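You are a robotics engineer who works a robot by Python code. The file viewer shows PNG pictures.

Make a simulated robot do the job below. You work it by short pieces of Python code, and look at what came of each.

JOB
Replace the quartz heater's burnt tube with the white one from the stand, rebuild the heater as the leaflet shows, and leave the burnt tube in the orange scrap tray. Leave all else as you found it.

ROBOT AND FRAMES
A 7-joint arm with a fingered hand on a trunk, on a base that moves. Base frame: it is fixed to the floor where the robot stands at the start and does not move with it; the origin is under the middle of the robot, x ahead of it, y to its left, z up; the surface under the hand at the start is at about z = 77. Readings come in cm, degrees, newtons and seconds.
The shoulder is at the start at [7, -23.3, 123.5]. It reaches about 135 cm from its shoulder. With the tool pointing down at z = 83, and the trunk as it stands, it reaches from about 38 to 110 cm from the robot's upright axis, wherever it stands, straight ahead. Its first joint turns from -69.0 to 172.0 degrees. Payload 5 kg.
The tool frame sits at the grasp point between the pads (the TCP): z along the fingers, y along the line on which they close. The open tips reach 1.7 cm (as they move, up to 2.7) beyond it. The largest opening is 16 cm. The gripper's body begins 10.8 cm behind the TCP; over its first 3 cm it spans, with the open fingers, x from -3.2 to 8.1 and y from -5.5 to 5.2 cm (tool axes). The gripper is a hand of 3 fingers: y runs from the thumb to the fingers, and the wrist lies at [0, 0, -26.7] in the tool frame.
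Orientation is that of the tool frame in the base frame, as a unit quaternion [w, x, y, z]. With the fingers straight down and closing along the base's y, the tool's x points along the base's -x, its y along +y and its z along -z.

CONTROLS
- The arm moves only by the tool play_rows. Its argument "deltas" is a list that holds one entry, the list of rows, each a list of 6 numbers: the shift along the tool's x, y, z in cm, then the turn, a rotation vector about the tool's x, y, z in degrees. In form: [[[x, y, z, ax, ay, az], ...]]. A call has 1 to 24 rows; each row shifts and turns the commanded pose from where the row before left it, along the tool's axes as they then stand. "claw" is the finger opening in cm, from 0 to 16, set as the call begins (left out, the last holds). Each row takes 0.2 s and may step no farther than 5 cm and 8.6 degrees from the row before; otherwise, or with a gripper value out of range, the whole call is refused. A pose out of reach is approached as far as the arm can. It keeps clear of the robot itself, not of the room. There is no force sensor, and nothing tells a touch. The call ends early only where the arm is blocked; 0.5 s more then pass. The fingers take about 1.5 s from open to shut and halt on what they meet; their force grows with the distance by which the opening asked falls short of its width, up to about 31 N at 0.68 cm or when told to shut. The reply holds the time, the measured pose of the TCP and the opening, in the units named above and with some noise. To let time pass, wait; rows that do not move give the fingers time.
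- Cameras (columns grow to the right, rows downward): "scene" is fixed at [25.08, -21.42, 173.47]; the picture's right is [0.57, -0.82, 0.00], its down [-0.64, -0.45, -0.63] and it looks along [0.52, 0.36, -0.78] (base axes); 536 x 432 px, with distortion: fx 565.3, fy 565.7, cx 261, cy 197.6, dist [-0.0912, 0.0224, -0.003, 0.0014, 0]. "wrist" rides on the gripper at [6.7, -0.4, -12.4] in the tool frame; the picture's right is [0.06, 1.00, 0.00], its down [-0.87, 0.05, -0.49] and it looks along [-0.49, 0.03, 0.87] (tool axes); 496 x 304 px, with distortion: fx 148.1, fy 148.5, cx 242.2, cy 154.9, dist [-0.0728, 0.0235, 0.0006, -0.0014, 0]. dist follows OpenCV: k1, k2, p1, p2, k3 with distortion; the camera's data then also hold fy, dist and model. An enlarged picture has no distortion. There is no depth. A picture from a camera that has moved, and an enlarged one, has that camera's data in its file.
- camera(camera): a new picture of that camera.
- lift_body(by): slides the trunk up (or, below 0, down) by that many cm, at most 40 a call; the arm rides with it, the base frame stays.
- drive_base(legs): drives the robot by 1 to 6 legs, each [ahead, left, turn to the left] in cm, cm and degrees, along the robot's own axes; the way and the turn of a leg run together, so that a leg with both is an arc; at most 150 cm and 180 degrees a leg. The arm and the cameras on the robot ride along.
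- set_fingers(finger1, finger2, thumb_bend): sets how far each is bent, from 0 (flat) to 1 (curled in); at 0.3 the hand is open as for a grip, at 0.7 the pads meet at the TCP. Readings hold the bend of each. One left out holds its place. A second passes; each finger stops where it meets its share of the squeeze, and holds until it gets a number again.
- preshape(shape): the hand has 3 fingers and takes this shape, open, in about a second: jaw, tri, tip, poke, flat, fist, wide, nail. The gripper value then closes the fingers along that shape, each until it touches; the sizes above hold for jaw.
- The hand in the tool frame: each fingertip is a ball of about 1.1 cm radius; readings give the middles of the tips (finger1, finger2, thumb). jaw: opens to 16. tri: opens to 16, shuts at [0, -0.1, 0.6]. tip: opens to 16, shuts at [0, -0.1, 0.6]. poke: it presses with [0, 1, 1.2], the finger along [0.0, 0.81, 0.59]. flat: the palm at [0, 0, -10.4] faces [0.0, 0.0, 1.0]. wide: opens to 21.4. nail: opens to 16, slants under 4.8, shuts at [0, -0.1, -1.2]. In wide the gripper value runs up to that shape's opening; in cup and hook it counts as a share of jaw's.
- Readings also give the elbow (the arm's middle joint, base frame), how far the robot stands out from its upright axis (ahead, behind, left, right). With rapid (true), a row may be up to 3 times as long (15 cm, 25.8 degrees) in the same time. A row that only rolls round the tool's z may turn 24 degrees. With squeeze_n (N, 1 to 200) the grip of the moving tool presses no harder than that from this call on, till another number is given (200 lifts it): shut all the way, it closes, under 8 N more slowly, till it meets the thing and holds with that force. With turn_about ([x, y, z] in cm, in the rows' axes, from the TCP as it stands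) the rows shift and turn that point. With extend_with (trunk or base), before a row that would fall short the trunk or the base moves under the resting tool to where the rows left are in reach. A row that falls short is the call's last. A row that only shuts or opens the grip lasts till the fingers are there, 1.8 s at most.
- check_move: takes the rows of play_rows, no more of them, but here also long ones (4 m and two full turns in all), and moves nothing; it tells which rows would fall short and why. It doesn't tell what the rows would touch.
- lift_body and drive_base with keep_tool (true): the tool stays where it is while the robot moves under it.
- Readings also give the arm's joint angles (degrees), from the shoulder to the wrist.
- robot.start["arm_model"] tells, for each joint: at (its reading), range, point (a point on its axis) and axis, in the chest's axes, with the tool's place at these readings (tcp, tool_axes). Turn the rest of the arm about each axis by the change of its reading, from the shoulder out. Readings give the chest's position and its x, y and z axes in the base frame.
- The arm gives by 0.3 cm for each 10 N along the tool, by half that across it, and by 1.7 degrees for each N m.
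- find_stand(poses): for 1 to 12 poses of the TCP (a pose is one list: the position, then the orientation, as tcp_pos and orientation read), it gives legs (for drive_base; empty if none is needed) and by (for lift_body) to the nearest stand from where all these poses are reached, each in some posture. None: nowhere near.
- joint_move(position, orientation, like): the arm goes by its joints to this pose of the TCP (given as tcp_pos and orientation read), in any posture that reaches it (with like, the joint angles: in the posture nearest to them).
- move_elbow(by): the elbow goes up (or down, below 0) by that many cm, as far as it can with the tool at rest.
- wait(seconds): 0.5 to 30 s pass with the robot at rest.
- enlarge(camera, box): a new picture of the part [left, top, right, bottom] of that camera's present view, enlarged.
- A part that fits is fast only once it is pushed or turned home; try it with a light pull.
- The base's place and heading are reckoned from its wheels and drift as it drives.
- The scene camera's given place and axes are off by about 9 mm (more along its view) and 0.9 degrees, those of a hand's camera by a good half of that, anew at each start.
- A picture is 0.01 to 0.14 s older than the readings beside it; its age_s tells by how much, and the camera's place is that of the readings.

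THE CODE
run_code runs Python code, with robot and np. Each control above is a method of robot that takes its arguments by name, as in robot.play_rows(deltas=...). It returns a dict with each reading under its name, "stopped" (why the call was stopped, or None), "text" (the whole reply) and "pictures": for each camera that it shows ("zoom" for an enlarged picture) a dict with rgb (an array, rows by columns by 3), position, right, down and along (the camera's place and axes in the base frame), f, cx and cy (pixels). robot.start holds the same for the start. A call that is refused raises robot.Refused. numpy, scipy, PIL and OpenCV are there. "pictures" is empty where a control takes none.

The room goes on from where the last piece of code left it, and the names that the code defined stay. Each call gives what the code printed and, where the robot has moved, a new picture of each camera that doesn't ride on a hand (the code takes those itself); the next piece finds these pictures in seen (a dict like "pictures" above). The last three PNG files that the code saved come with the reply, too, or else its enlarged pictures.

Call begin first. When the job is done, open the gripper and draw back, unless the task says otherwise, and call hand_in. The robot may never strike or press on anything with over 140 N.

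Request:
begin()

```text
The code runs in /workdir/runs/start0.
time: 0.0
tcp_pos: [69.18, -5.02, 118.04]
orientation: [0.0, -0.001, 1.0, 0.001]
finger_gap: 16.0
shape: jaw
bend: [0.3, 0.3, 0.3]
fingertips: [[1.49, 8.97, 0.68], [-1.52, 9.0, 0.65], [0.03, -9.23, 0.43]]
joint angles: [127.7, 24.9, -104.2, 105.2, -83.7, 33.1, 77.9]
elbow: [49.02, -43.76, 154.81]
trunk travel left (down, up): [-62.5, 31.5]
robot x, y, heading: [0.1, -0.07, 0.2]
stands out: [75.1, 28.0, 28.0, 52.4]
chest position: [0.56, -0.32, 123.44]
chest axes: [[1.0, 0.0, -0.0044], [0.0, 1.0, 0.0028], [0.0044, -0.0028, 1.0]]
at 0 s; pictures: scene
```

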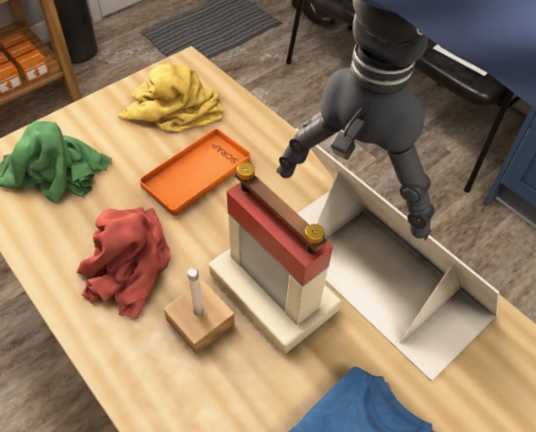

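```python
from PIL import Image
import cv2, json
print(robot.start.keys())
print(robot.start["arm_model"])
def save(p, name, scale=1):
    im=Image.fromarray(p['rgb'])
    if scale!=1: im=im.resize((int(im.width*scale),int(im.height*scale)),Image.LANCZOS)
    im.save(name)
r=robot.camera(camera='wrist')
print(r['pictures']['wrist'].keys())
print({k:v for k,v in r['pictures']['wrist'].items() if k!='rgb'})
save(r['pictures']['wrist'],'w0.png',2)
r=robot.enlarge(camera='scene',box=[150,140,370,370])
print({k:v for k,v in r['pictures']['zoom'].items() if k!='rgb'}, r['pictures']['zoom']['rgb'].shape)
save(r['pictures']['zoom'],'z0.png')
r=robot.enlarge(camera='scene',box=[280,130,520,390])
save(r['pictures']['zoom'],'z1.png')
```

```text
dict_keys(['stopped', 'text', 'time', 'tcp_pos', 'orientation', 'finger_gap', 'shape', 'bend', 'fingertips', 'joint angles', 'elbow', 'trunk travel left (down, up)', 'robot x, y, heading', 'stands out', 'chest position', 'chest axes', 'pictures', 'arm_model'])
{'at': [127.67, 24.86, -104.21, 105.19, -83.71, 33.11, 77.88], 'range': [[-66.0, 170.0], [-23.0, 147.0], [-147.0, 147.0], [2.0, 144.0], [-84.0, 84.0], [-115.0, 115.0], [-172.0, 172.0]], 'point': [[6.46, -14.18, 0.12], [6.46, -22.97, 0.15], [18.52, -30.03, 9.56], [48.43, -43.18, 31.74], [62.89, -3.16, 29.84], [67.98, -4.28, 21.99], [68.03, -4.31, 16.49]], 'axis': [[0.0, -1.0, 0.0028], [0.6146, -0.0022, -0.7888], [0.7157, -0.4188, 0.5589], [-0.5144, 0.2251, 0.8275], [0.8145, -0.1737, 0.5536], [0.2104, 0.9776, -0.0027], [0.008, -0.0045, -1.0]], 'slides': [False, False, False, False, False, False, False], 'tcp': [68.2, -4.4, -4.68], 'tool_axes': [[-1.0, 0.0005, -0.008], [0.0005, 1.0, -0.0045], [0.008, -0.0045, -1.0]]}
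dict_keys(['position', 'right', 'down', 'along', 'f', 'cx', 'cy', 'fy', 'dist', 'model', 'age_s', 'rgb'])
{'position': array([ 62.51,  -5.53, 130.56]), 'right': array([-0.0617,  0.9981,  0.001 ]), 'down': array([0.8695, 0.0534, 0.491 ]), 'along': array([ 0.49  ,  0.0312, -0.8711]), 'f': 148.1, 'cx': 242.2, 'cy': 154.9, 'fy': 148.5, 'dist': array([-0.0728,  0.0235,  0.0006, -0.0014,  0.    ]), 'model': 'radial', 'age_s': 0.046}
{'position': array([ 25.08, -21.42, 173.47]), 'right': array([ 0.5736, -0.8191,  0.    ]), 'down': array([-0.6355, -0.445 , -0.6309]), 'along': array([ 0.5168,  0.3619, -0.7759]), 'f': 1054.1, 'cx': 270.1, 'cy': 107.5, 'age_s': 0.064} (434, 536, 3)
at 0 s; pictures: w0.png, z0.png, z1.png
```

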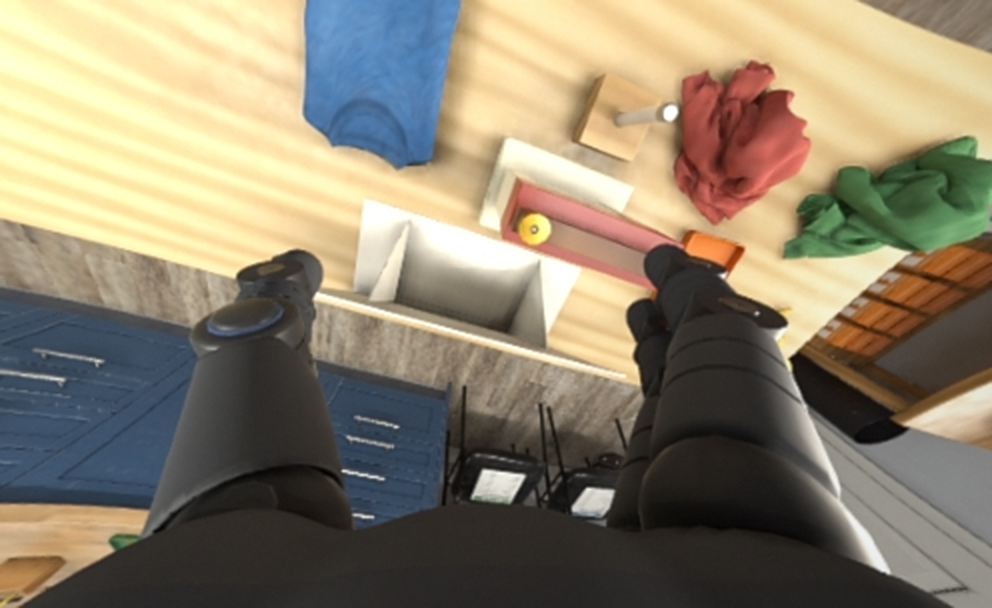

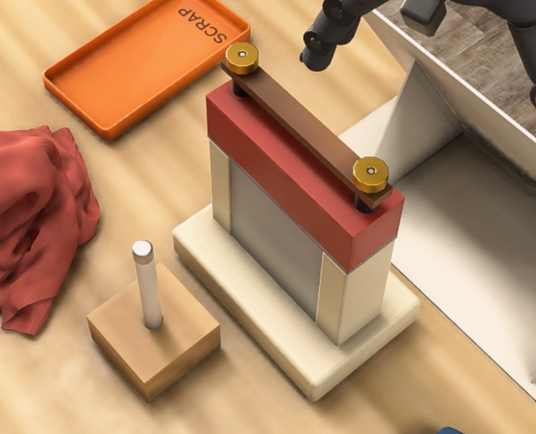

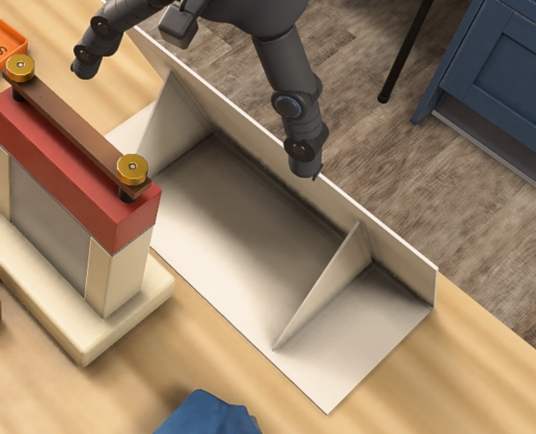

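```python
from scipy.spatial.transform import Rotation as Rot
def ray(p,u,v):
    f=p['f']; fy=p.get('fy',f)
    if 'dist' in p and p['dist'] is not None:
        K=np.array([[f,0,p['cx']],[0,fy,p['cy']],[0,0,1]])
        x,y=cv2.undistortPointsIter(np.array([[[u,v]]],float),K,np.array(p['dist'],float),None,None,(3,100,1e-9))[0,0]
    else:
        x,y=(u-p['cx'])/f,(v-p['cy'])/fy
    d=np.array(p['along'])+x*np.array(p['right'])+y*np.array(p['down'])
    return np.array(p['position'],float),d/np.linalg.norm(d)
def onz(p,u,v,z):
    o,d=ray(p,u,v); return o+d*(z-o[2])/d[2]
def proj(p,P):
    P=np.atleast_2d(np.array(P,float))-np.array(p['position'])
    X=np.stack([P@p['right'],P@p['down'],P@p['along']],1)
    f=p['f']; fy=p.get('fy',f)
    K=np.array([[f,0,p['cx']],[0,fy,p['cy']],[0,0,1]])
    d=np.array(p['dist'],float) if 'dist' in p else np.zeros(5)
    return cv2.projectPoints(X,np.zeros(3),np.zeros(3),K,d)[0][:,0].squeeze()
def tri(obs):
    A=np.zeros((3,3));b=np.zeros(3);R=[ray(*o) for o in obs]
    for o,d in R:
        M=np.eye(3)-np.outer(d,d);A+=M;b+=M@o
    P=np.linalg.solve(A,b)
    return P,[round(float(np.linalg.norm(np.cross(P-o,d))),2) for o,d in R]
np.set_printoptions(precision=2,suppress=True,linewidth=150)
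S0=robot.start['pictures']['scene']
W0=robot.camera(camera='wrist')['pictures']['wrist']
print('nut R',tri([(S0,315.5,233),(W0,534/2,229/2)]))
print('tube top',tri([(S0,193,272),(W0,669/2,112/2)]))
print('leaf base corner',tri([(S0,432,379),(W0,365/2,200/2)]))
for n,(u,v) in dict(leafNR=(432,379),leafFR=(496,316),trayA=(141,180),trayB=(175,213),trayC=(217,130),trayD=(251,156),tabFL=(191,47),tabFar=(535,315),tabNear=(120,431),tabNear2=(0,237),tabL=(0,137),heatNR=(287,355),heatFR=(340,312),stand=(196,353)).items():
    print(n,onz(S0,u,v,77))
```

```text
nut R (array([ 67.85,  -1.17, 108.02]), [0.22, 0.22])
tube top (array([57.89, 14.24, 95.33]), [0.82, 0.82])
leaf base corner (array([ 71.59, -24.87,  79.33]), [0.0, 0.0])
leafNR [ 72.74 -24.96  77.  ]
leafFR [ 91.13 -29.94  77.  ]
trayA [77.92 48.8  77.  ]
trayB [75.18 36.32 77.  ]
trayC [100.57  44.55  77.  ]
trayD [98.26 32.68 77.  ]
tabFL [122.88  71.27  77.  ]
tabFar [ 95.61 -36.24  77.  ]
tabNear [34.4  14.01 77.  ]
tabNear2 [48.61 62.76 77.  ]
tabL [68.07 87.25 77.  ]
heatNR [62.   -1.28 77.  ]
heatFR [75.   -4.77 77.  ]
stand [52.83 12.41 77.  ]
at 0 s; pictures: none, as the robot has not moved
```

```python
def q2R(q): return Rot.from_quat([q[1],q[2],q[3],q[0]])
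def R2q(R):
    x,y,z,w=R.as_quat(); return [float(w),float(x),float(y),float(z)]
ST={'last':robot.start}
def upd(r):
    if 'tcp_pos' in r: ST['last']=r
    return r
def cur():
    r=ST['last']; return np.array(r['tcp_pos'],float),q2R(r['orientation'])
def Rdown(yaw,tilt=0,roll=0):
    # yaw: heading (deg) of tool x in the base xy plane; z down. tilt about tool y; roll about tool x
    c,s=np.cos(np.radians(yaw)),np.sin(np.radians(yaw))
    x=np.array([c,s,0]);z=np.array([0,0,-1.]);y=np.cross(z,x)
    return Rot.from_matrix(np.stack([x,y,z],1))*Rot.from_euler('y',tilt,degrees=True)*Rot.from_euler('x',roll,degrees=True)
def mkrows(p0,R0,p1,R1,step=3.0,astep=7.0):
    p1=np.array(p1,float)
    rv=(R0.inv()*R1).as_rotvec()
    n=int(max(1,np.ceil(np.linalg.norm(p1-p0)/step),np.ceil(np.degrees(np.linalg.norm(rv))/astep)))
    rows=[]
    for i in range(n):
        Ri=R0*Rot.from_rotvec(rv*i/n)
        rows.append([float(v) for v in list(Ri.inv().apply((p1-p0)/n))+list(np.degrees(rv/n))])
    return rows
def brief(r):
    return 't=%.1f tcp=%s q=%s gap=%s J=%s stop=%s'%(r['time'],r['tcp_pos'],r['orientation'],r['finger_gap'],r['joint angles'],r['stopped'])
def play(rows,**kw):
    for i in range(0,len(rows),24):
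        r=upd(robot.play_rows(deltas=[rows[i:i+24]],**kw))
        if r['stopped']: 
            print('STOP',r['text']);break
    return r
def move(p1=None,R1=None,step=3.0,astep=7.0,v=True,**kw):
    p0,R0=cur()
    if p1 is None:p1=p0
    if R1 is None:R1=R0
    r=play(mkrows(p0,R0,p1,R1,step,astep),**kw)
    if v: print(brief(r))
    return r
def cam(name=None,scale=2,c='wrist'):
    p=robot.camera(camera=c)['pictures'][c]
    if name: save(p,name,scale)
    return p
def zoom(box,name=None,c='wrist',scale=1):
    p=robot.enlarge(camera=c,box=[int(b) for b in box])['pictures']['zoom']
    if name: save(p,name,scale)
    return p
print('leaf top R',tri([(S0,498,293),(W0,318/2,296/2)]))
print('gusset top R',tri([(S0,458,265),(W0,367/2,298/2)]))
for yaw in (0,-15):
  for P in ([108,-14,112],[112,-14,105],[116,-14,105]):
    print(yaw,P,robot.find_stand(poses=[P+R2q(Rdown(yaw))])['text'])
p0,R0=cur()
print(robot.check_move(deltas=[[[0,0,-8,0,0,0],[0,0,0,0,0,90],[0,0,0,0,0,90]]])['text'])
print(robot.check_move(deltas=[[[0,0,-8,0,0,0],[0,0,0,0,0,-90],[0,0,0,0,0,-90]]])['text'])
```

```text
leaf top R (array([ 81.81, -26.92,  95.77]), [0.45, 0.45])
gusset top R (array([ 80.73, -19.42,  98.32]), [0.83, 0.83])
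0 [108, -14, 112] legs: [[7.5, 15.0, 0.0], [0.0, 0.0, 30.0]]
by: 0.0
0 [112, -14, 105] legs: [[7.5, 15.0, 0.0], [0.0, 0.0, 30.0]]
by: 0.0
0 [116, -14, 105] legs: [[7.5, 15.0, 0.0], [0.0, 0.0, 30.0]]
by: 0.0
-15 [108, -14, 112] legs: [[7.5, 15.0, 0.0], [0.0, 0.0, 30.0]]
by: 0.0
-15 [112, -14, 105] legs: [[7.5, 15.0, 0.0], [0.0, 0.0, 30.0]]
by: 0.0
-15 [116, -14, 105] legs: [[7.5, 15.0, 0.0], [0.0, 0.0, 30.0]]
by: 0.0
would fall short: row 3 (row 3: joint 5, 7 at its end (1 is at the shoulder); short by 0.1 cm and 80.0 degrees; another posture of the arm reaches the last pose; with extend_with the robot looks for a place from which the rows are in reach)
fingertips at the last pose, as now bent (base frame): [[70.6, -14.0, 125.5], [67.6, -14.0, 125.5], [69.1, 4.2, 125.7]]
every row is in reach
fingertips at the last pose, as now bent (base frame): [[70.6, -14.0, 125.5], [67.6, -14.0, 125.5], [69.1, 4.2, 125.7]]
at 0 s; pictures: scene
```

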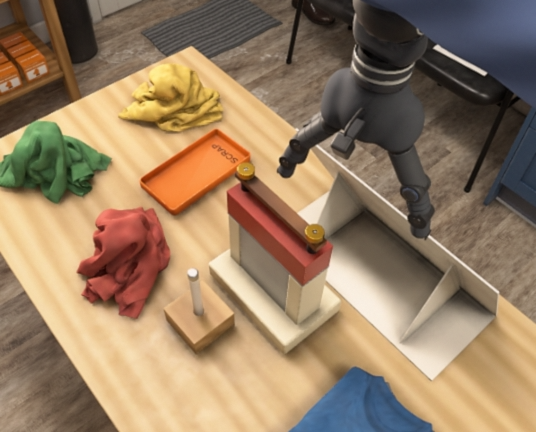

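```python
r=move([69,-5,126])
r=move(None,Rdown(270))
r=move([80,-10,126],Rdown(345))
print(robot.check_move(deltas=[mkrows(*cur(),[100,-12,120],Rdown(345))])['text'])
```

```text
t=1.9 tcp=[68.81, -4.78, 126.21] q=[-0.001, -0.001, 1.0, 0.001] gap=16.01 J=[143.3, 20.1, -118.8, 102.2, -72.7, 46.4, 76.4] stop=None
t=5.7 tcp=[68.93, -4.93, 126.12] q=[-0.001, -0.706, 0.709, -0.001] gap=16.01 J=[147.5, 17.7, -125.5, 102.9, -64.9, 49.3, -11.0] stop=None
t=8.3 tcp=[80.04, -9.95, 125.99] q=[0.001, 0.991, -0.13, 0.0] gap=16.01 J=[143.4, 14.5, -133.3, 88.3, -67.5, 51.4, -101.3] stop=None
every row is in reach
fingertips at the last pose, as now bent (base frame): [[99.1, -21.1, 119.5], [96.2, -20.3, 119.5], [102.4, -3.2, 119.6]]
at 8 s; pictures: scene
```

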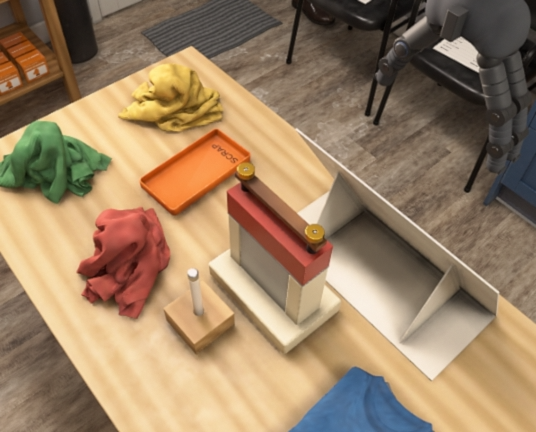

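```python
S1=seen['scene']
W1=cam('w1.png')
r=move([101,-12,118],Rdown(345))
W2=cam('w2.png')
```

```text
t=11.0 tcp=[101.01, -12.02, 117.83] q=[-0.002, 0.991, -0.13, 0.001] gap=16.01 J=[122.7, -0.1, -144.8, 45.2, -76.7, 60.1, -129.1] stop=None
at 11 s; pictures: scene, w1.png, w2.png
```

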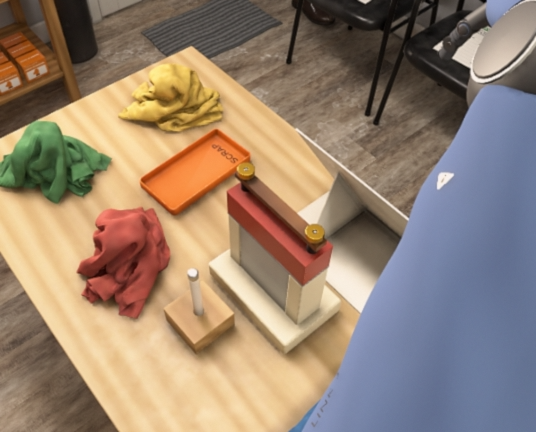

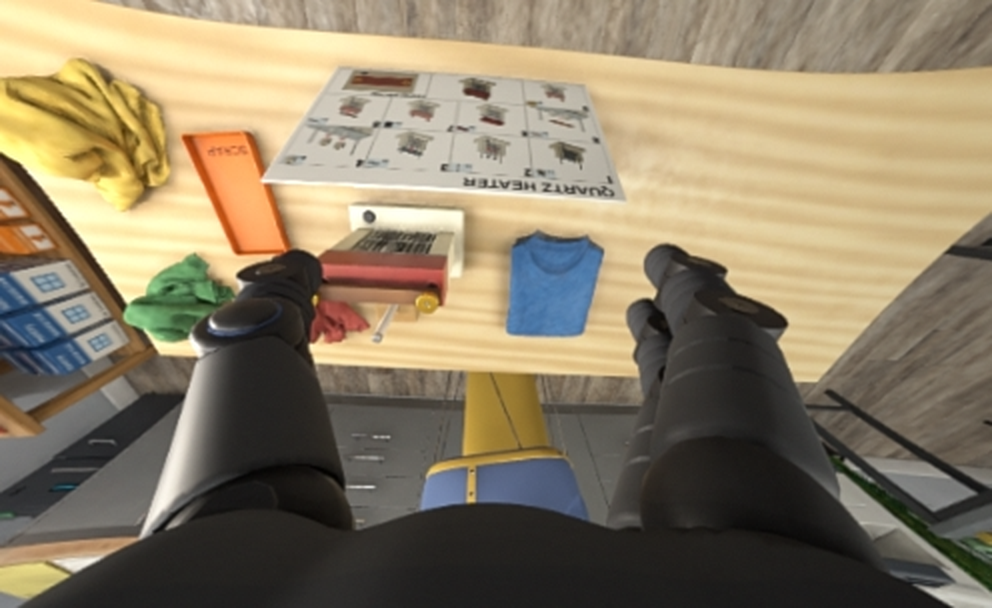

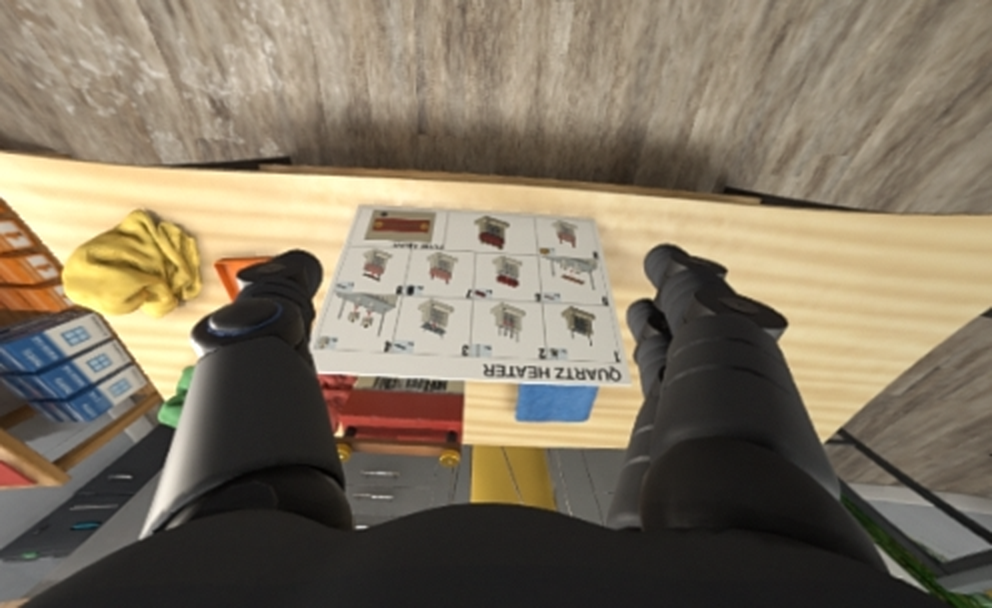

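```python
LC={}
for n,a,b in [('TL',(627,200),(631,384)),('TR',(262,181),(305,372)),('BL',(583,83),(593,220)),('BR',(337,66),(359,205))]:
    LC[n]=tri([(W1,a[0]/2,a[1]/2),(W2,b[0]/2,b[1]/2)]);print(n,LC[n])
print('TL',tri([(S1,498,293),(W1,627/2,100),(W2,631/2,192)]))
print('TR',tri([(S1,297,128),(W1,131,90.5)]))
def zs(box,name,rot=180,scale=1,c='wrist'):
    p=zoom(box,c=c)
    im=Image.fromarray(p['rgb']).rotate(rot,expand=True)
    im=im.resize((int(im.width*scale),int(im.height*scale)),Image.LANCZOS);im.save(name);return p
p=zs([150,95,322,200],'z0.png',scale=2);print(p['rgb'].shape)
```

```text
TL (array([ 77.93, -26.76, 102.43]), [0.04, 0.04])
TR (array([ 88.45,  13.61, 103.07]), [0.39, 0.39])
BL (array([ 92.9 , -29.77,  78.02]), [0.07, 0.07])
BR (array([103.45,  10.03,  77.4 ]), [0.23, 0.23])
TL (array([ 77.76, -26.77, 102.18]), [0.2, 0.18, 0.06])
TR (array([ 88.7 ,  14.94, 102.73]), [0.52, 0.52])
(305, 496, 3)
at 11 s; pictures: z0.png
```

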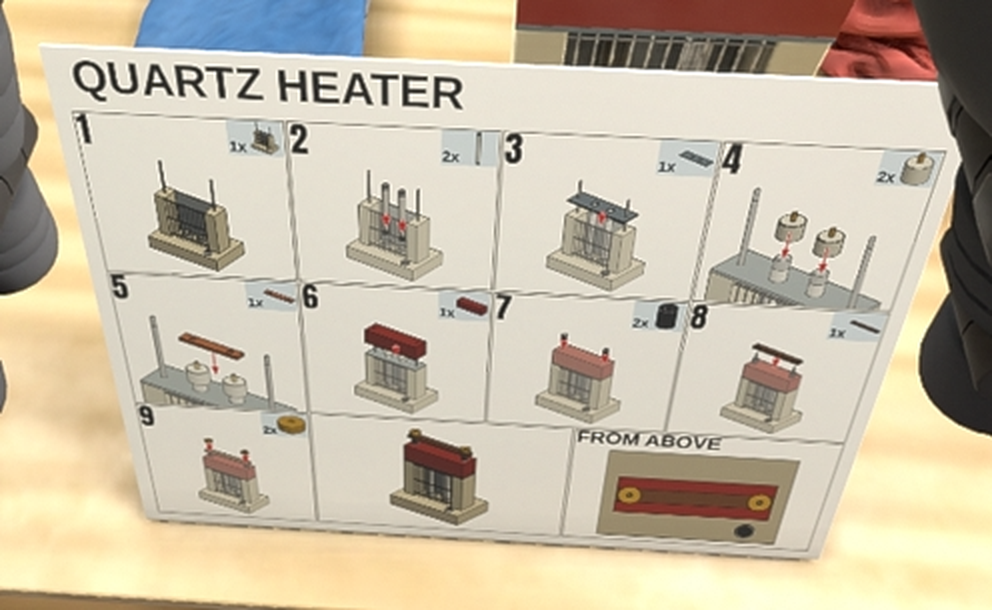

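```python
tgt=[100,-11,98]
print(robot.check_move(deltas=[mkrows(*cur(),tgt,Rdown(345))])['text'])
r=move(tgt,Rdown(345))
W3=cam('w3.png')
```

```text
every row is in reach
fingertips at the last pose, as now bent (base frame): [[99.1, -20.1, 97.7], [96.2, -19.3, 97.7], [102.4, -2.1, 97.8]]
t=13.5 tcp=[99.98, -10.89, 98.24] q=[-0.002, 0.991, -0.13, 0.001] gap=16.01 J=[113.3, 8.3, -132.6, 59.5, -66.7, 38.9, -114.3] stop=None
at 14 s; pictures: scene, w3.png
```

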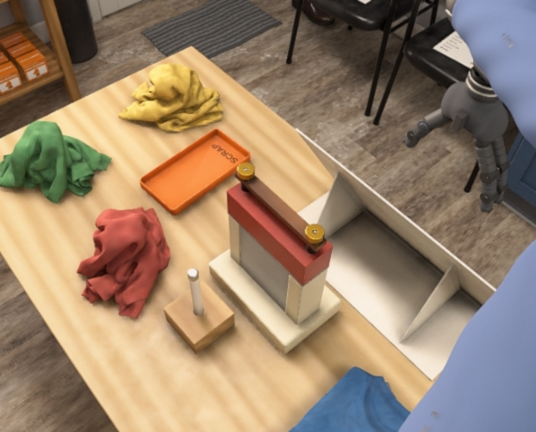

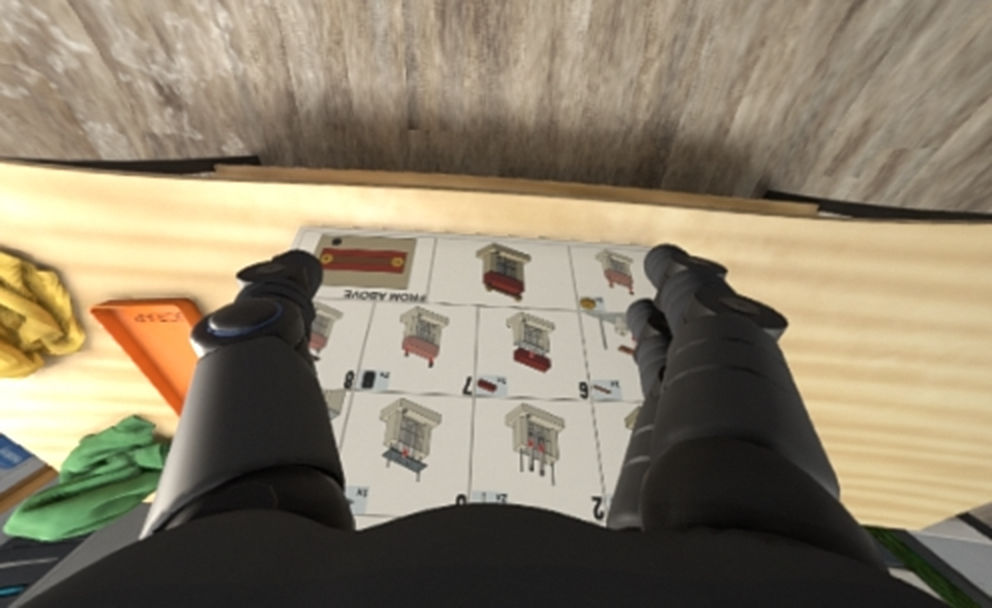

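```python
for tl in (-20,-30,-40):
    R=Rdown(345,tl); print(tl,R.apply([0,0,1]),robot.check_move(deltas=[mkrows(*cur(),[95,-9,103],R)])['text'])
```

```text
-20 [-0.33  0.09 -0.94] would fall short: row 3 (row 3: joint 3, 5 at its end (1 is at the shoulder); short by 1.8 cm and 5.0 degrees; the last pose is in reach with the trunk moved by -5.0 cm; with extend_with the robot looks for a place from which the rows are in reach)
fingertips at the last pose, as now bent (base frame): [[93.8, -18.1, 102.0], [91.1, -17.4, 103.1], [97.3, -0.2, 102.6]]
-30 [-0.48  0.13 -0.87] would fall short: row 3, 4, 5 (row 3: joint 3, 5 at its end (1 is at the shoulder); short by 1.1 cm and 5.0 degrees; another posture of the arm reaches the last pose; with extend_with the robot looks for a place from which the rows are in reach)
fingertips at the last pose, as now bent (base frame): [[93.6, -18.1, 101.8], [91.1, -17.4, 103.3], [97.2, -0.2, 102.6]]
-40 [-0.62  0.17 -0.77] would fall short: row 3, 4, 5, 6 (row 3: joint 3, 5 at its end (1 is at the shoulder); short by 1.2 cm and 7.0 degrees; no clear posture reaches the last pose from here; it does with the base 10.0 cm ahead and 0.0 to the left; it does with the tool turned by [5.0, -12.0, -7.0] degrees about the base axes; with extend_with the robot looks for a place from which the rows are in reach)
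fingertips at the last pose, as now bent (base frame): [[93.4, -18.0, 101.7], [91.2, -17.4, 103.6], [97.1, -0.1, 102.6]]
at 14 s; pictures: scene
```

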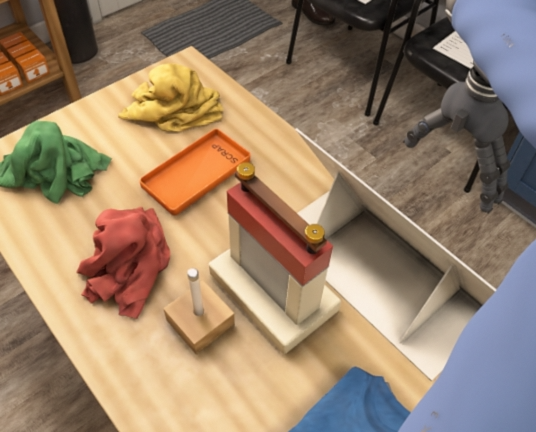

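```python
def mosaic(ims,name,cols=2):
    ims=[Image.fromarray(i) if isinstance(i,np.ndarray) else i for i in ims]
    w=max(i.width for i in ims);h=max(i.height for i in ims)
    rows=(len(ims)+cols-1)//cols
    M=Image.new('RGB',(w*cols,h*rows))
    for k,i in enumerate(ims): M.paste(i,((k%cols)*w,(k//cols)*h))
    M.save(name)
ims=[]
for c in [(266,222),(206,222),(266,174),(210,172),(252,136),(185,133)]:
    p=zoom([c[0]-42,c[1]-26,c[0]+42,c[1]+26]);ims.append(p['rgb'][::-1,::-1].copy())
mosaic(ims,'m0.png')
r=move([96,-2,107],Rdown(345))
W4=cam('w4.png')
```

```text
t=15.0 tcp=[96.17, -2.14, 107.19] q=[0.0, 0.991, -0.131, -0.001] gap=16.01 J=[118.9, 3.8, -129.0, 61.4, -71.8, 42.2, -110.6] stop=None
at 15 s; pictures: scene, m0.png, w4.png
```

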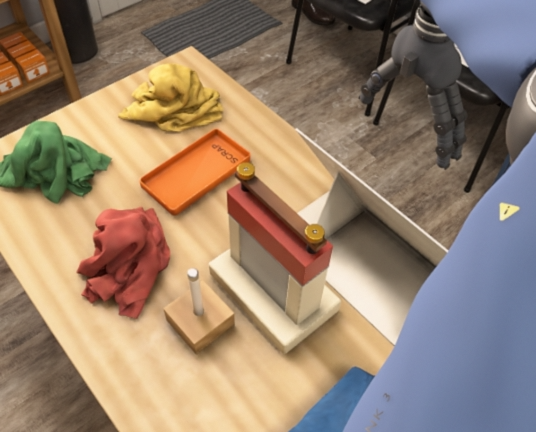

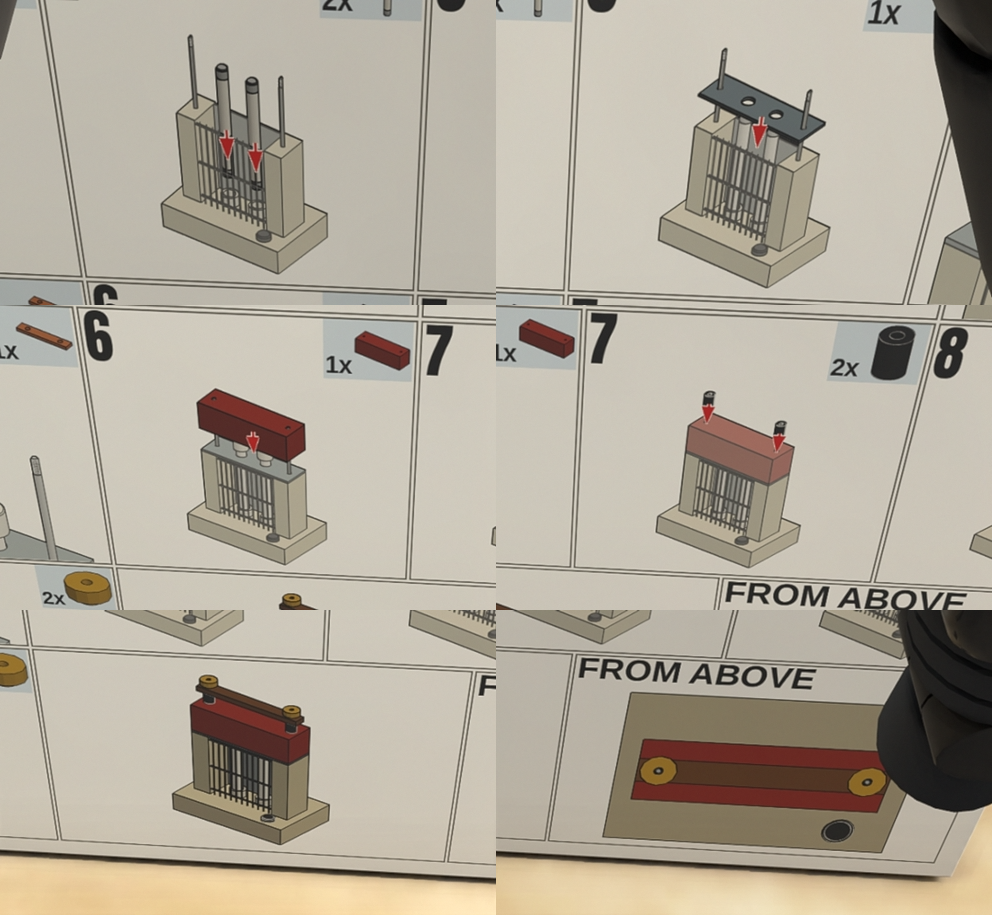

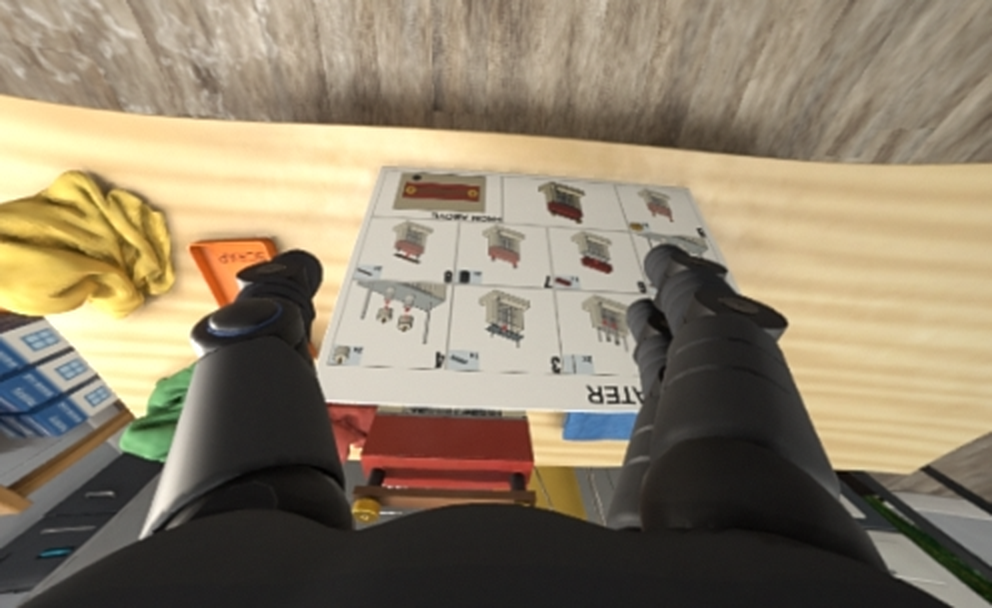

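```python
ims=[]
for c in [(197,163),(205,124)]:
    p=zoom([c[0]-42,c[1]-26,c[0]+42,c[1]+26]);ims.append(p['rgb'][::-1,::-1].copy())
r=move([93,-24,105],Rdown(345))
W5=cam('w5.png')
TL,TR,BL,BR=[LC[k][0] for k in ('TL','TR','BL','BR')]
def lp(a,b): return (TL*(1-a)+TR*a)*(1-b)+(BL*(1-a)+BR*a)*b
for a,b in [(0.14,0.24),(0.14,0.55),(0.14,0.84),(0.38,0.24)]:
    c=proj(W5,lp(a,b));p=zoom([c[0]-42,c[1]-26,c[0]+42,c[1]+26]);ims.append(p['rgb'][::-1,::-1].copy())
mosaic(ims,'m0.png')
```

```text
t=16.9 tcp=[92.75, -23.94, 104.98] q=[-0.001, 0.991, -0.13, -0.001] gap=16.01 J=[122.3, 22.5, -132.0, 75.9, -69.8, 35.3, -116.3] stop=None
at 17 s; pictures: scene, w5.png, m0.png
```

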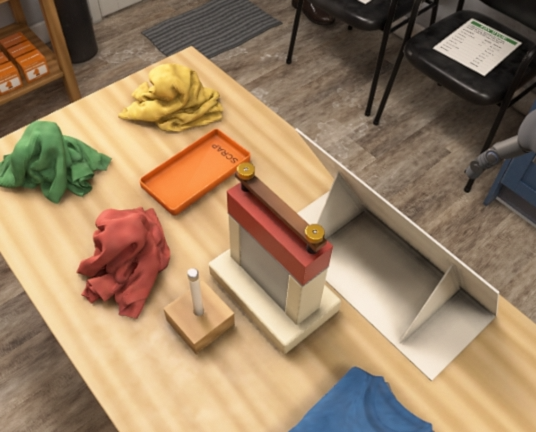

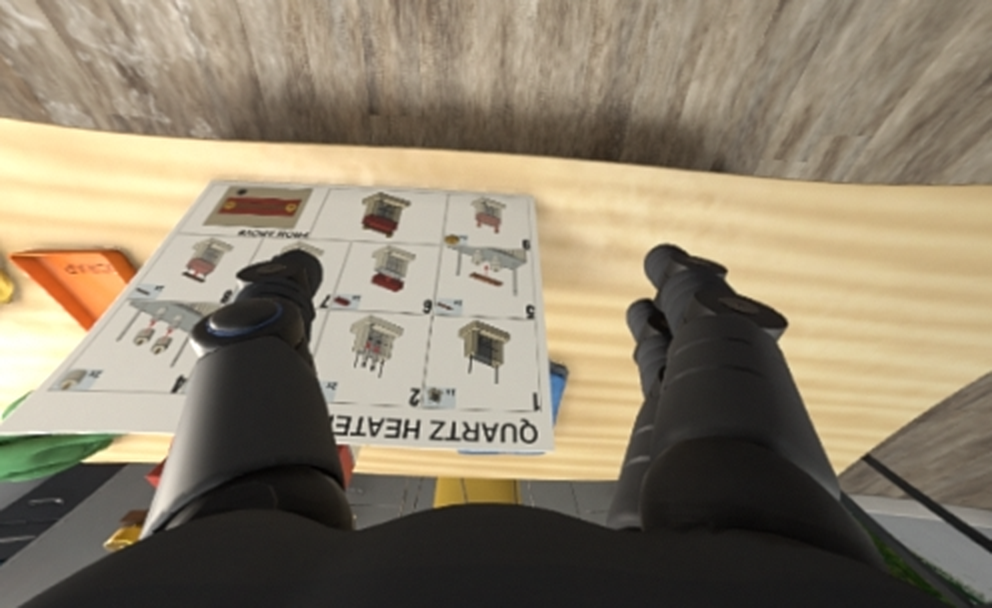

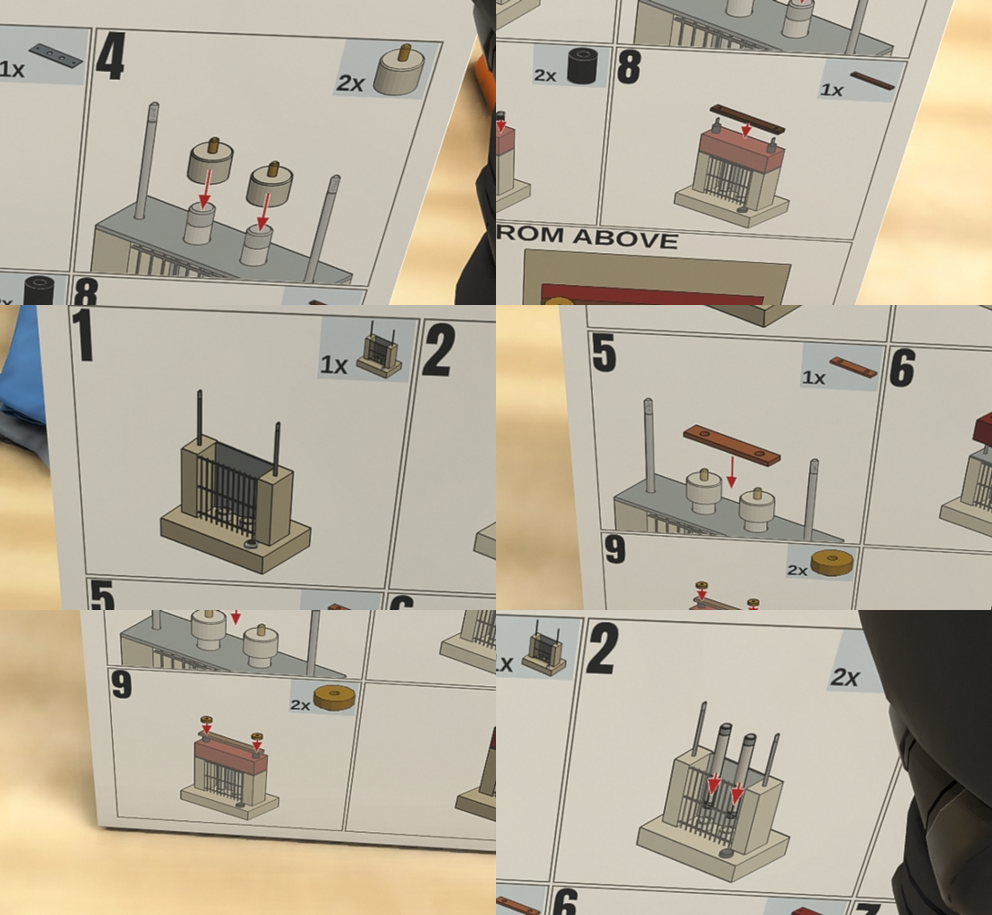

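```python
r=move([93,-20,120],Rdown(345))
r=move([84,3,118],Rdown(345))
W6=cam('w6.png')
c=proj(W6,[72,6,92]);print(c)
zs([c[0]-60,c[1]-40,c[0]+60,c[1]+34],'z0.png',scale=2)
print({k:v for k,v in robot.camera(camera='scene')['pictures']['scene'].items() if k!='rgb'})
print(r['text'])
```

```text
t=18.6 tcp=[93.09, -19.83, 119.97] q=[0.004, 0.991, -0.132, 0.002] gap=16.01 J=[131.1, 14.2, -136.7, 67.9, -75.4, 48.4, -121.7] stop=None
t=20.8 tcp=[84.0, 3.03, 118.04] q=[0.003, 0.991, -0.132, 0.001] gap=16.01 J=[131.4, 6.6, -124.2, 79.6, -70.9, 45.0, -96.9] stop=None
[239.55 147.41]
{'position': array([ 25.08, -21.42, 173.47]), 'right': array([ 0.57, -0.82,  0.  ]), 'down': array([-0.64, -0.45, -0.63]), 'along': array([ 0.52,  0.36, -0.78]), 'f': 565.3, 'cx': 261.0, 'cy': 197.6, 'fy': 565.7, 'dist': array([-0.09,  0.02, -0.  ,  0.  ,  0.  ]), 'model': 'radial', 'age_s': 0.074}
time: 20.8
tcp_pos: [84.0, 3.03, 118.04]
orientation: [0.003, 0.991, -0.132, 0.001]
finger_gap: 16.01
shape: jaw
bend: [0.3, 0.3, 0.3]
fingertips: [[1.51, 8.99, 0.63], [-1.51, 9.01, 0.62], [0.03, -9.23, 0.43]]
joint angles: [131.4, 6.6, -124.2, 79.6, -70.9, 45.0, -96.9]
elbow: [50.45, -26.77, 158.83]
joints allow a turn about the tool's z of: [270.0, -90.0]
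trunk travel left (down, up): [-62.5, 31.5]
robot x, y, heading: [0.1, -0.07, 0.2]
stands out: [93.0, 28.0, 28.0, 36.3]
chest position: [0.55, -0.04, 123.4]
chest axes: [[1.0, -0.0002, -0.0048], [0.0003, 1.0, 0.0013], [0.0048, -0.0013, 1.0]]
at 21 s; pictures: scene, w6.png, z0.png
```

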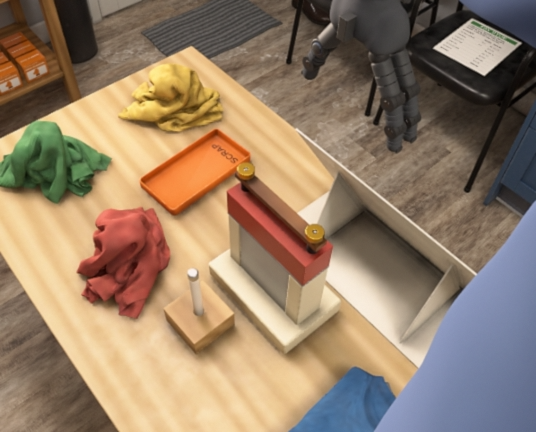

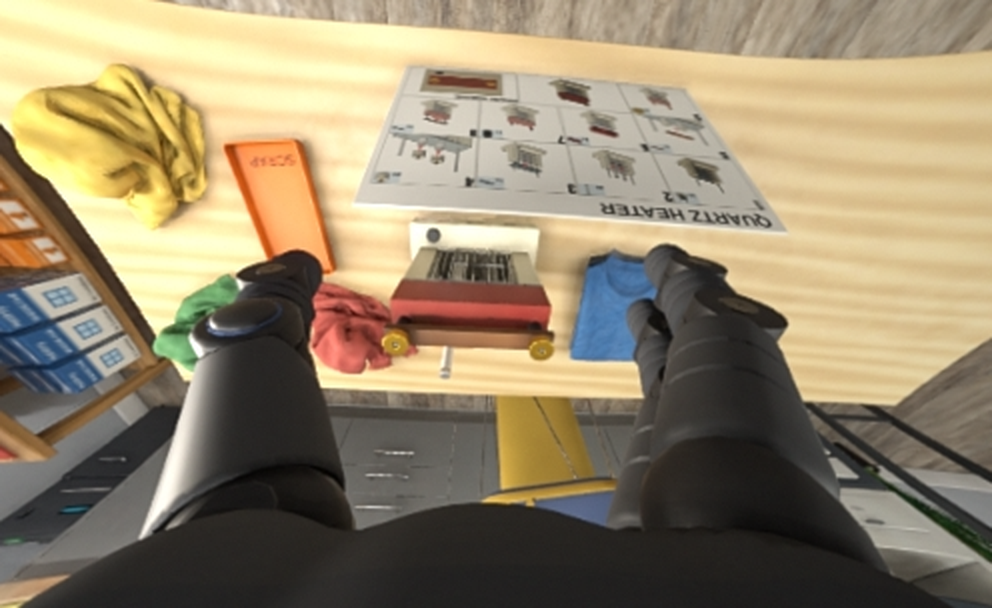

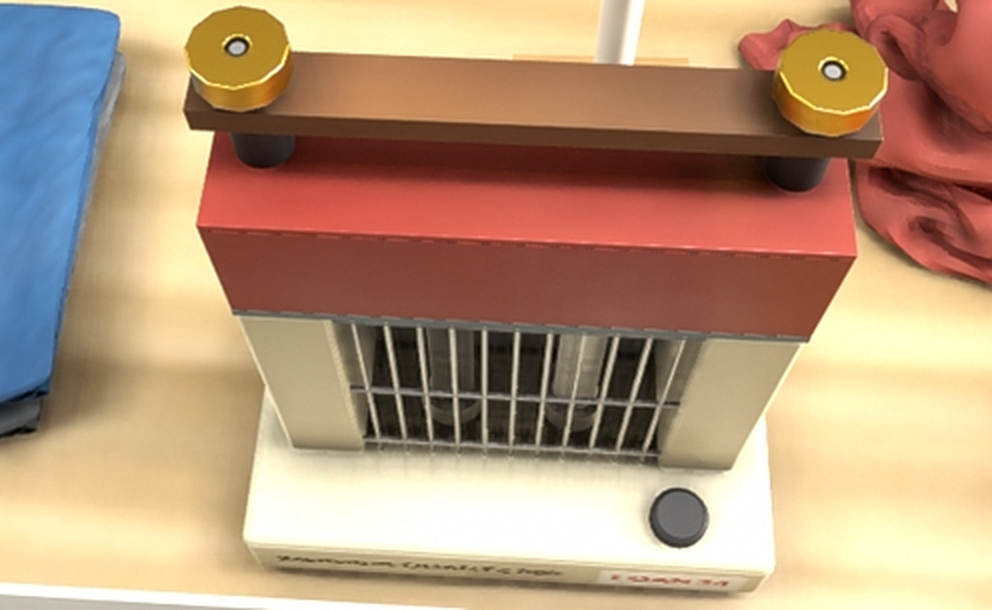

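```python
zs([205,108,275,150],'z0.png',scale=2)
r=move([88,2,111],Rdown(345))
W7=cam('w7.png')
c=proj(W7,[72,6,90]);print(c)
zs([c[0]-42,c[1]-26,c[0]+42,c[1]+26],'z1.png',scale=2)
```

```text
t=21.8 tcp=[87.92, 1.97, 110.91] q=[-0.003, 0.991, -0.13, -0.005] gap=16.01 J=[125.7, 6.3, -126.1, 76.4, -67.9, 41.9, -98.1] stop=None
[239.56 168.64]
at 22 s; pictures: scene, z0.png, w7.png, z1.png
```

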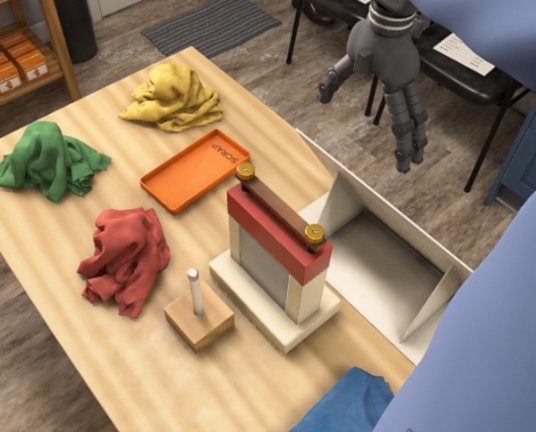

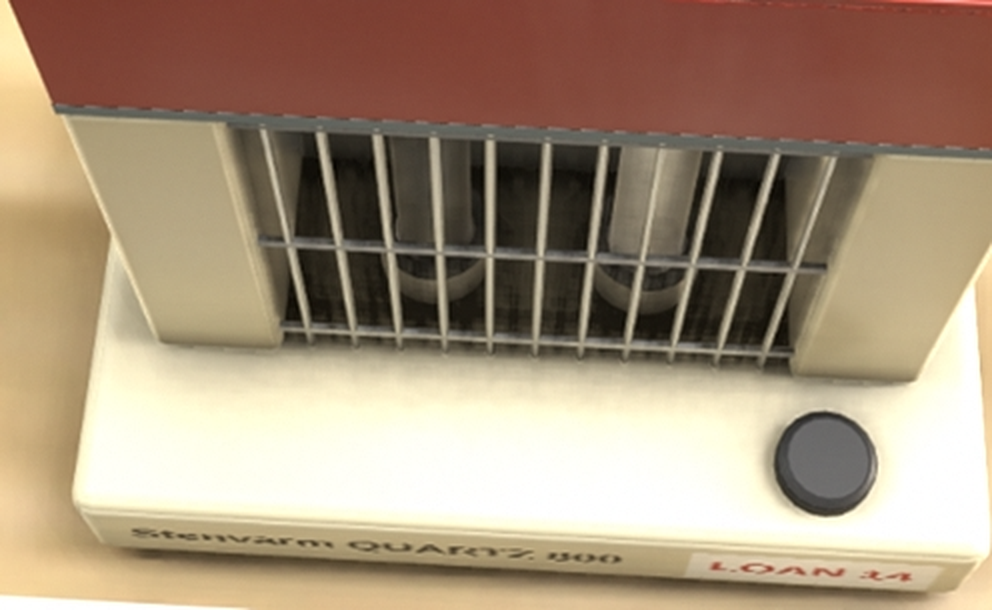

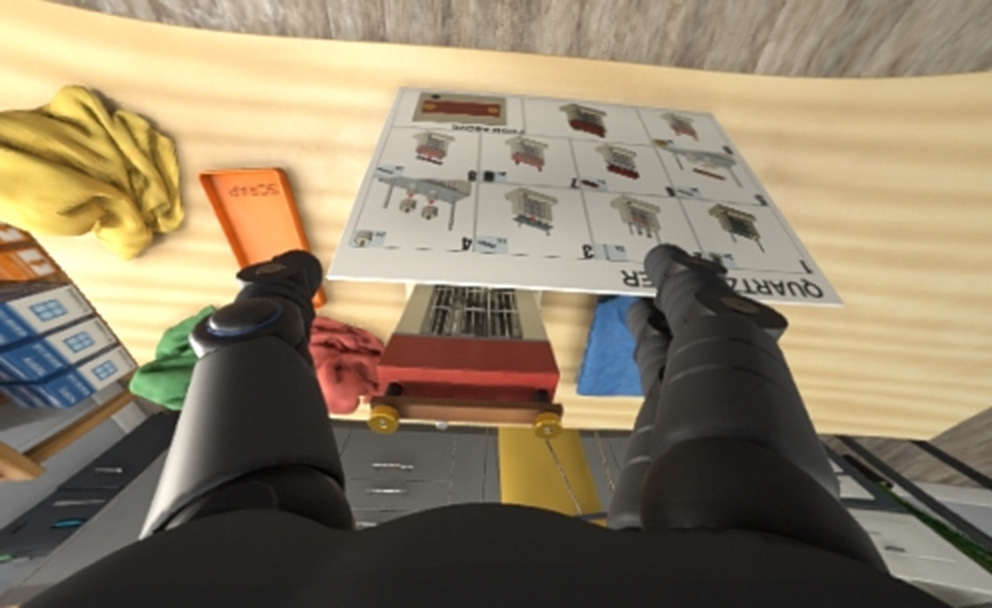

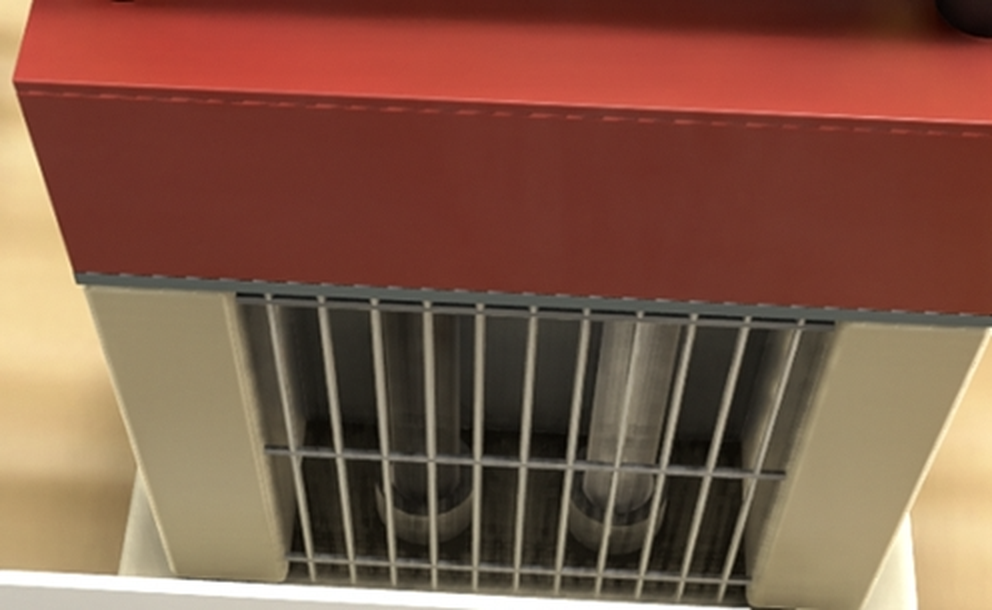

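```python
r=move([80,4,118],Rdown(345))
for i in range(6):
    r=robot.camera(camera='wrist');p=r['pictures']['wrist']
    print(r.get('time'),r.get('tcp_pos'),r.get('orientation'),p['position'],np.round(p['along'],4).tolist(),np.round(p['right'],4).tolist())
print(r['text'])
for i in range(4):
    r=upd(robot.wait(seconds=0.5));print(brief(r))
p=cam();print(p['position'],np.round(p['along'],4).tolist())
```

```text
t=23.7 tcp=[79.91, 3.9, 118.03] q=[-0.003, 0.992, -0.128, 0.001] gap=16.01 J=[132.6, 8.9, -120.9, 86.4, -69.9, 42.7, -91.5] stop=None
None None None [ 86.55   2.55 130.47] [-0.4778, 0.0987, -0.8729] [-0.195, -0.9808, -0.0042]
None None None [ 86.55   2.55 130.47] [-0.4778, 0.0987, -0.8729] [-0.195, -0.9808, -0.0042]
None None None [ 86.55   2.55 130.47] [-0.4778, 0.0987, -0.8729] [-0.195, -0.9808, -0.0042]
None None None [ 86.55   2.55 130.47] [-0.4778, 0.0987, -0.8729] [-0.195, -0.9808, -0.0042]
None None None [ 86.55   2.55 130.47] [-0.4778, 0.0987, -0.8729] [-0.195, -0.9808, -0.0042]
None None None [ 86.55   2.55 130.47] [-0.4778, 0.0987, -0.8729] [-0.195, -0.9808, -0.0042]
taken
t=24.2 tcp=[79.89, 3.92, 118.03] q=[-0.003, 0.992, -0.128, 0.001] gap=16.01 J=[132.6, 8.9, -120.9, 86.4, -69.9, 42.7, -91.5] stop=None
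t=24.7 tcp=[79.9, 3.92, 118.03] q=[-0.003, 0.992, -0.128, 0.001] gap=16.01 J=[132.6, 8.9, -120.9, 86.4, -69.9, 42.7, -91.5] stop=None
t=25.2 tcp=[79.9, 3.92, 118.02] q=[-0.003, 0.992, -0.128, 0.001] gap=16.01 J=[132.6, 8.9, -120.9, 86.4, -69.9, 42.7, -91.5] stop=None
t=25.8 tcp=[79.9, 3.92, 118.02] q=[-0.003, 0.992, -0.128, 0.001] gap=16.01 J=[132.6, 8.9, -120.9, 86.4, -69.9, 42.7, -91.5] stop=None
[ 86.55   2.57 130.47] [-0.478, 0.0985, -0.8728]
at 26 s; pictures: scene
```

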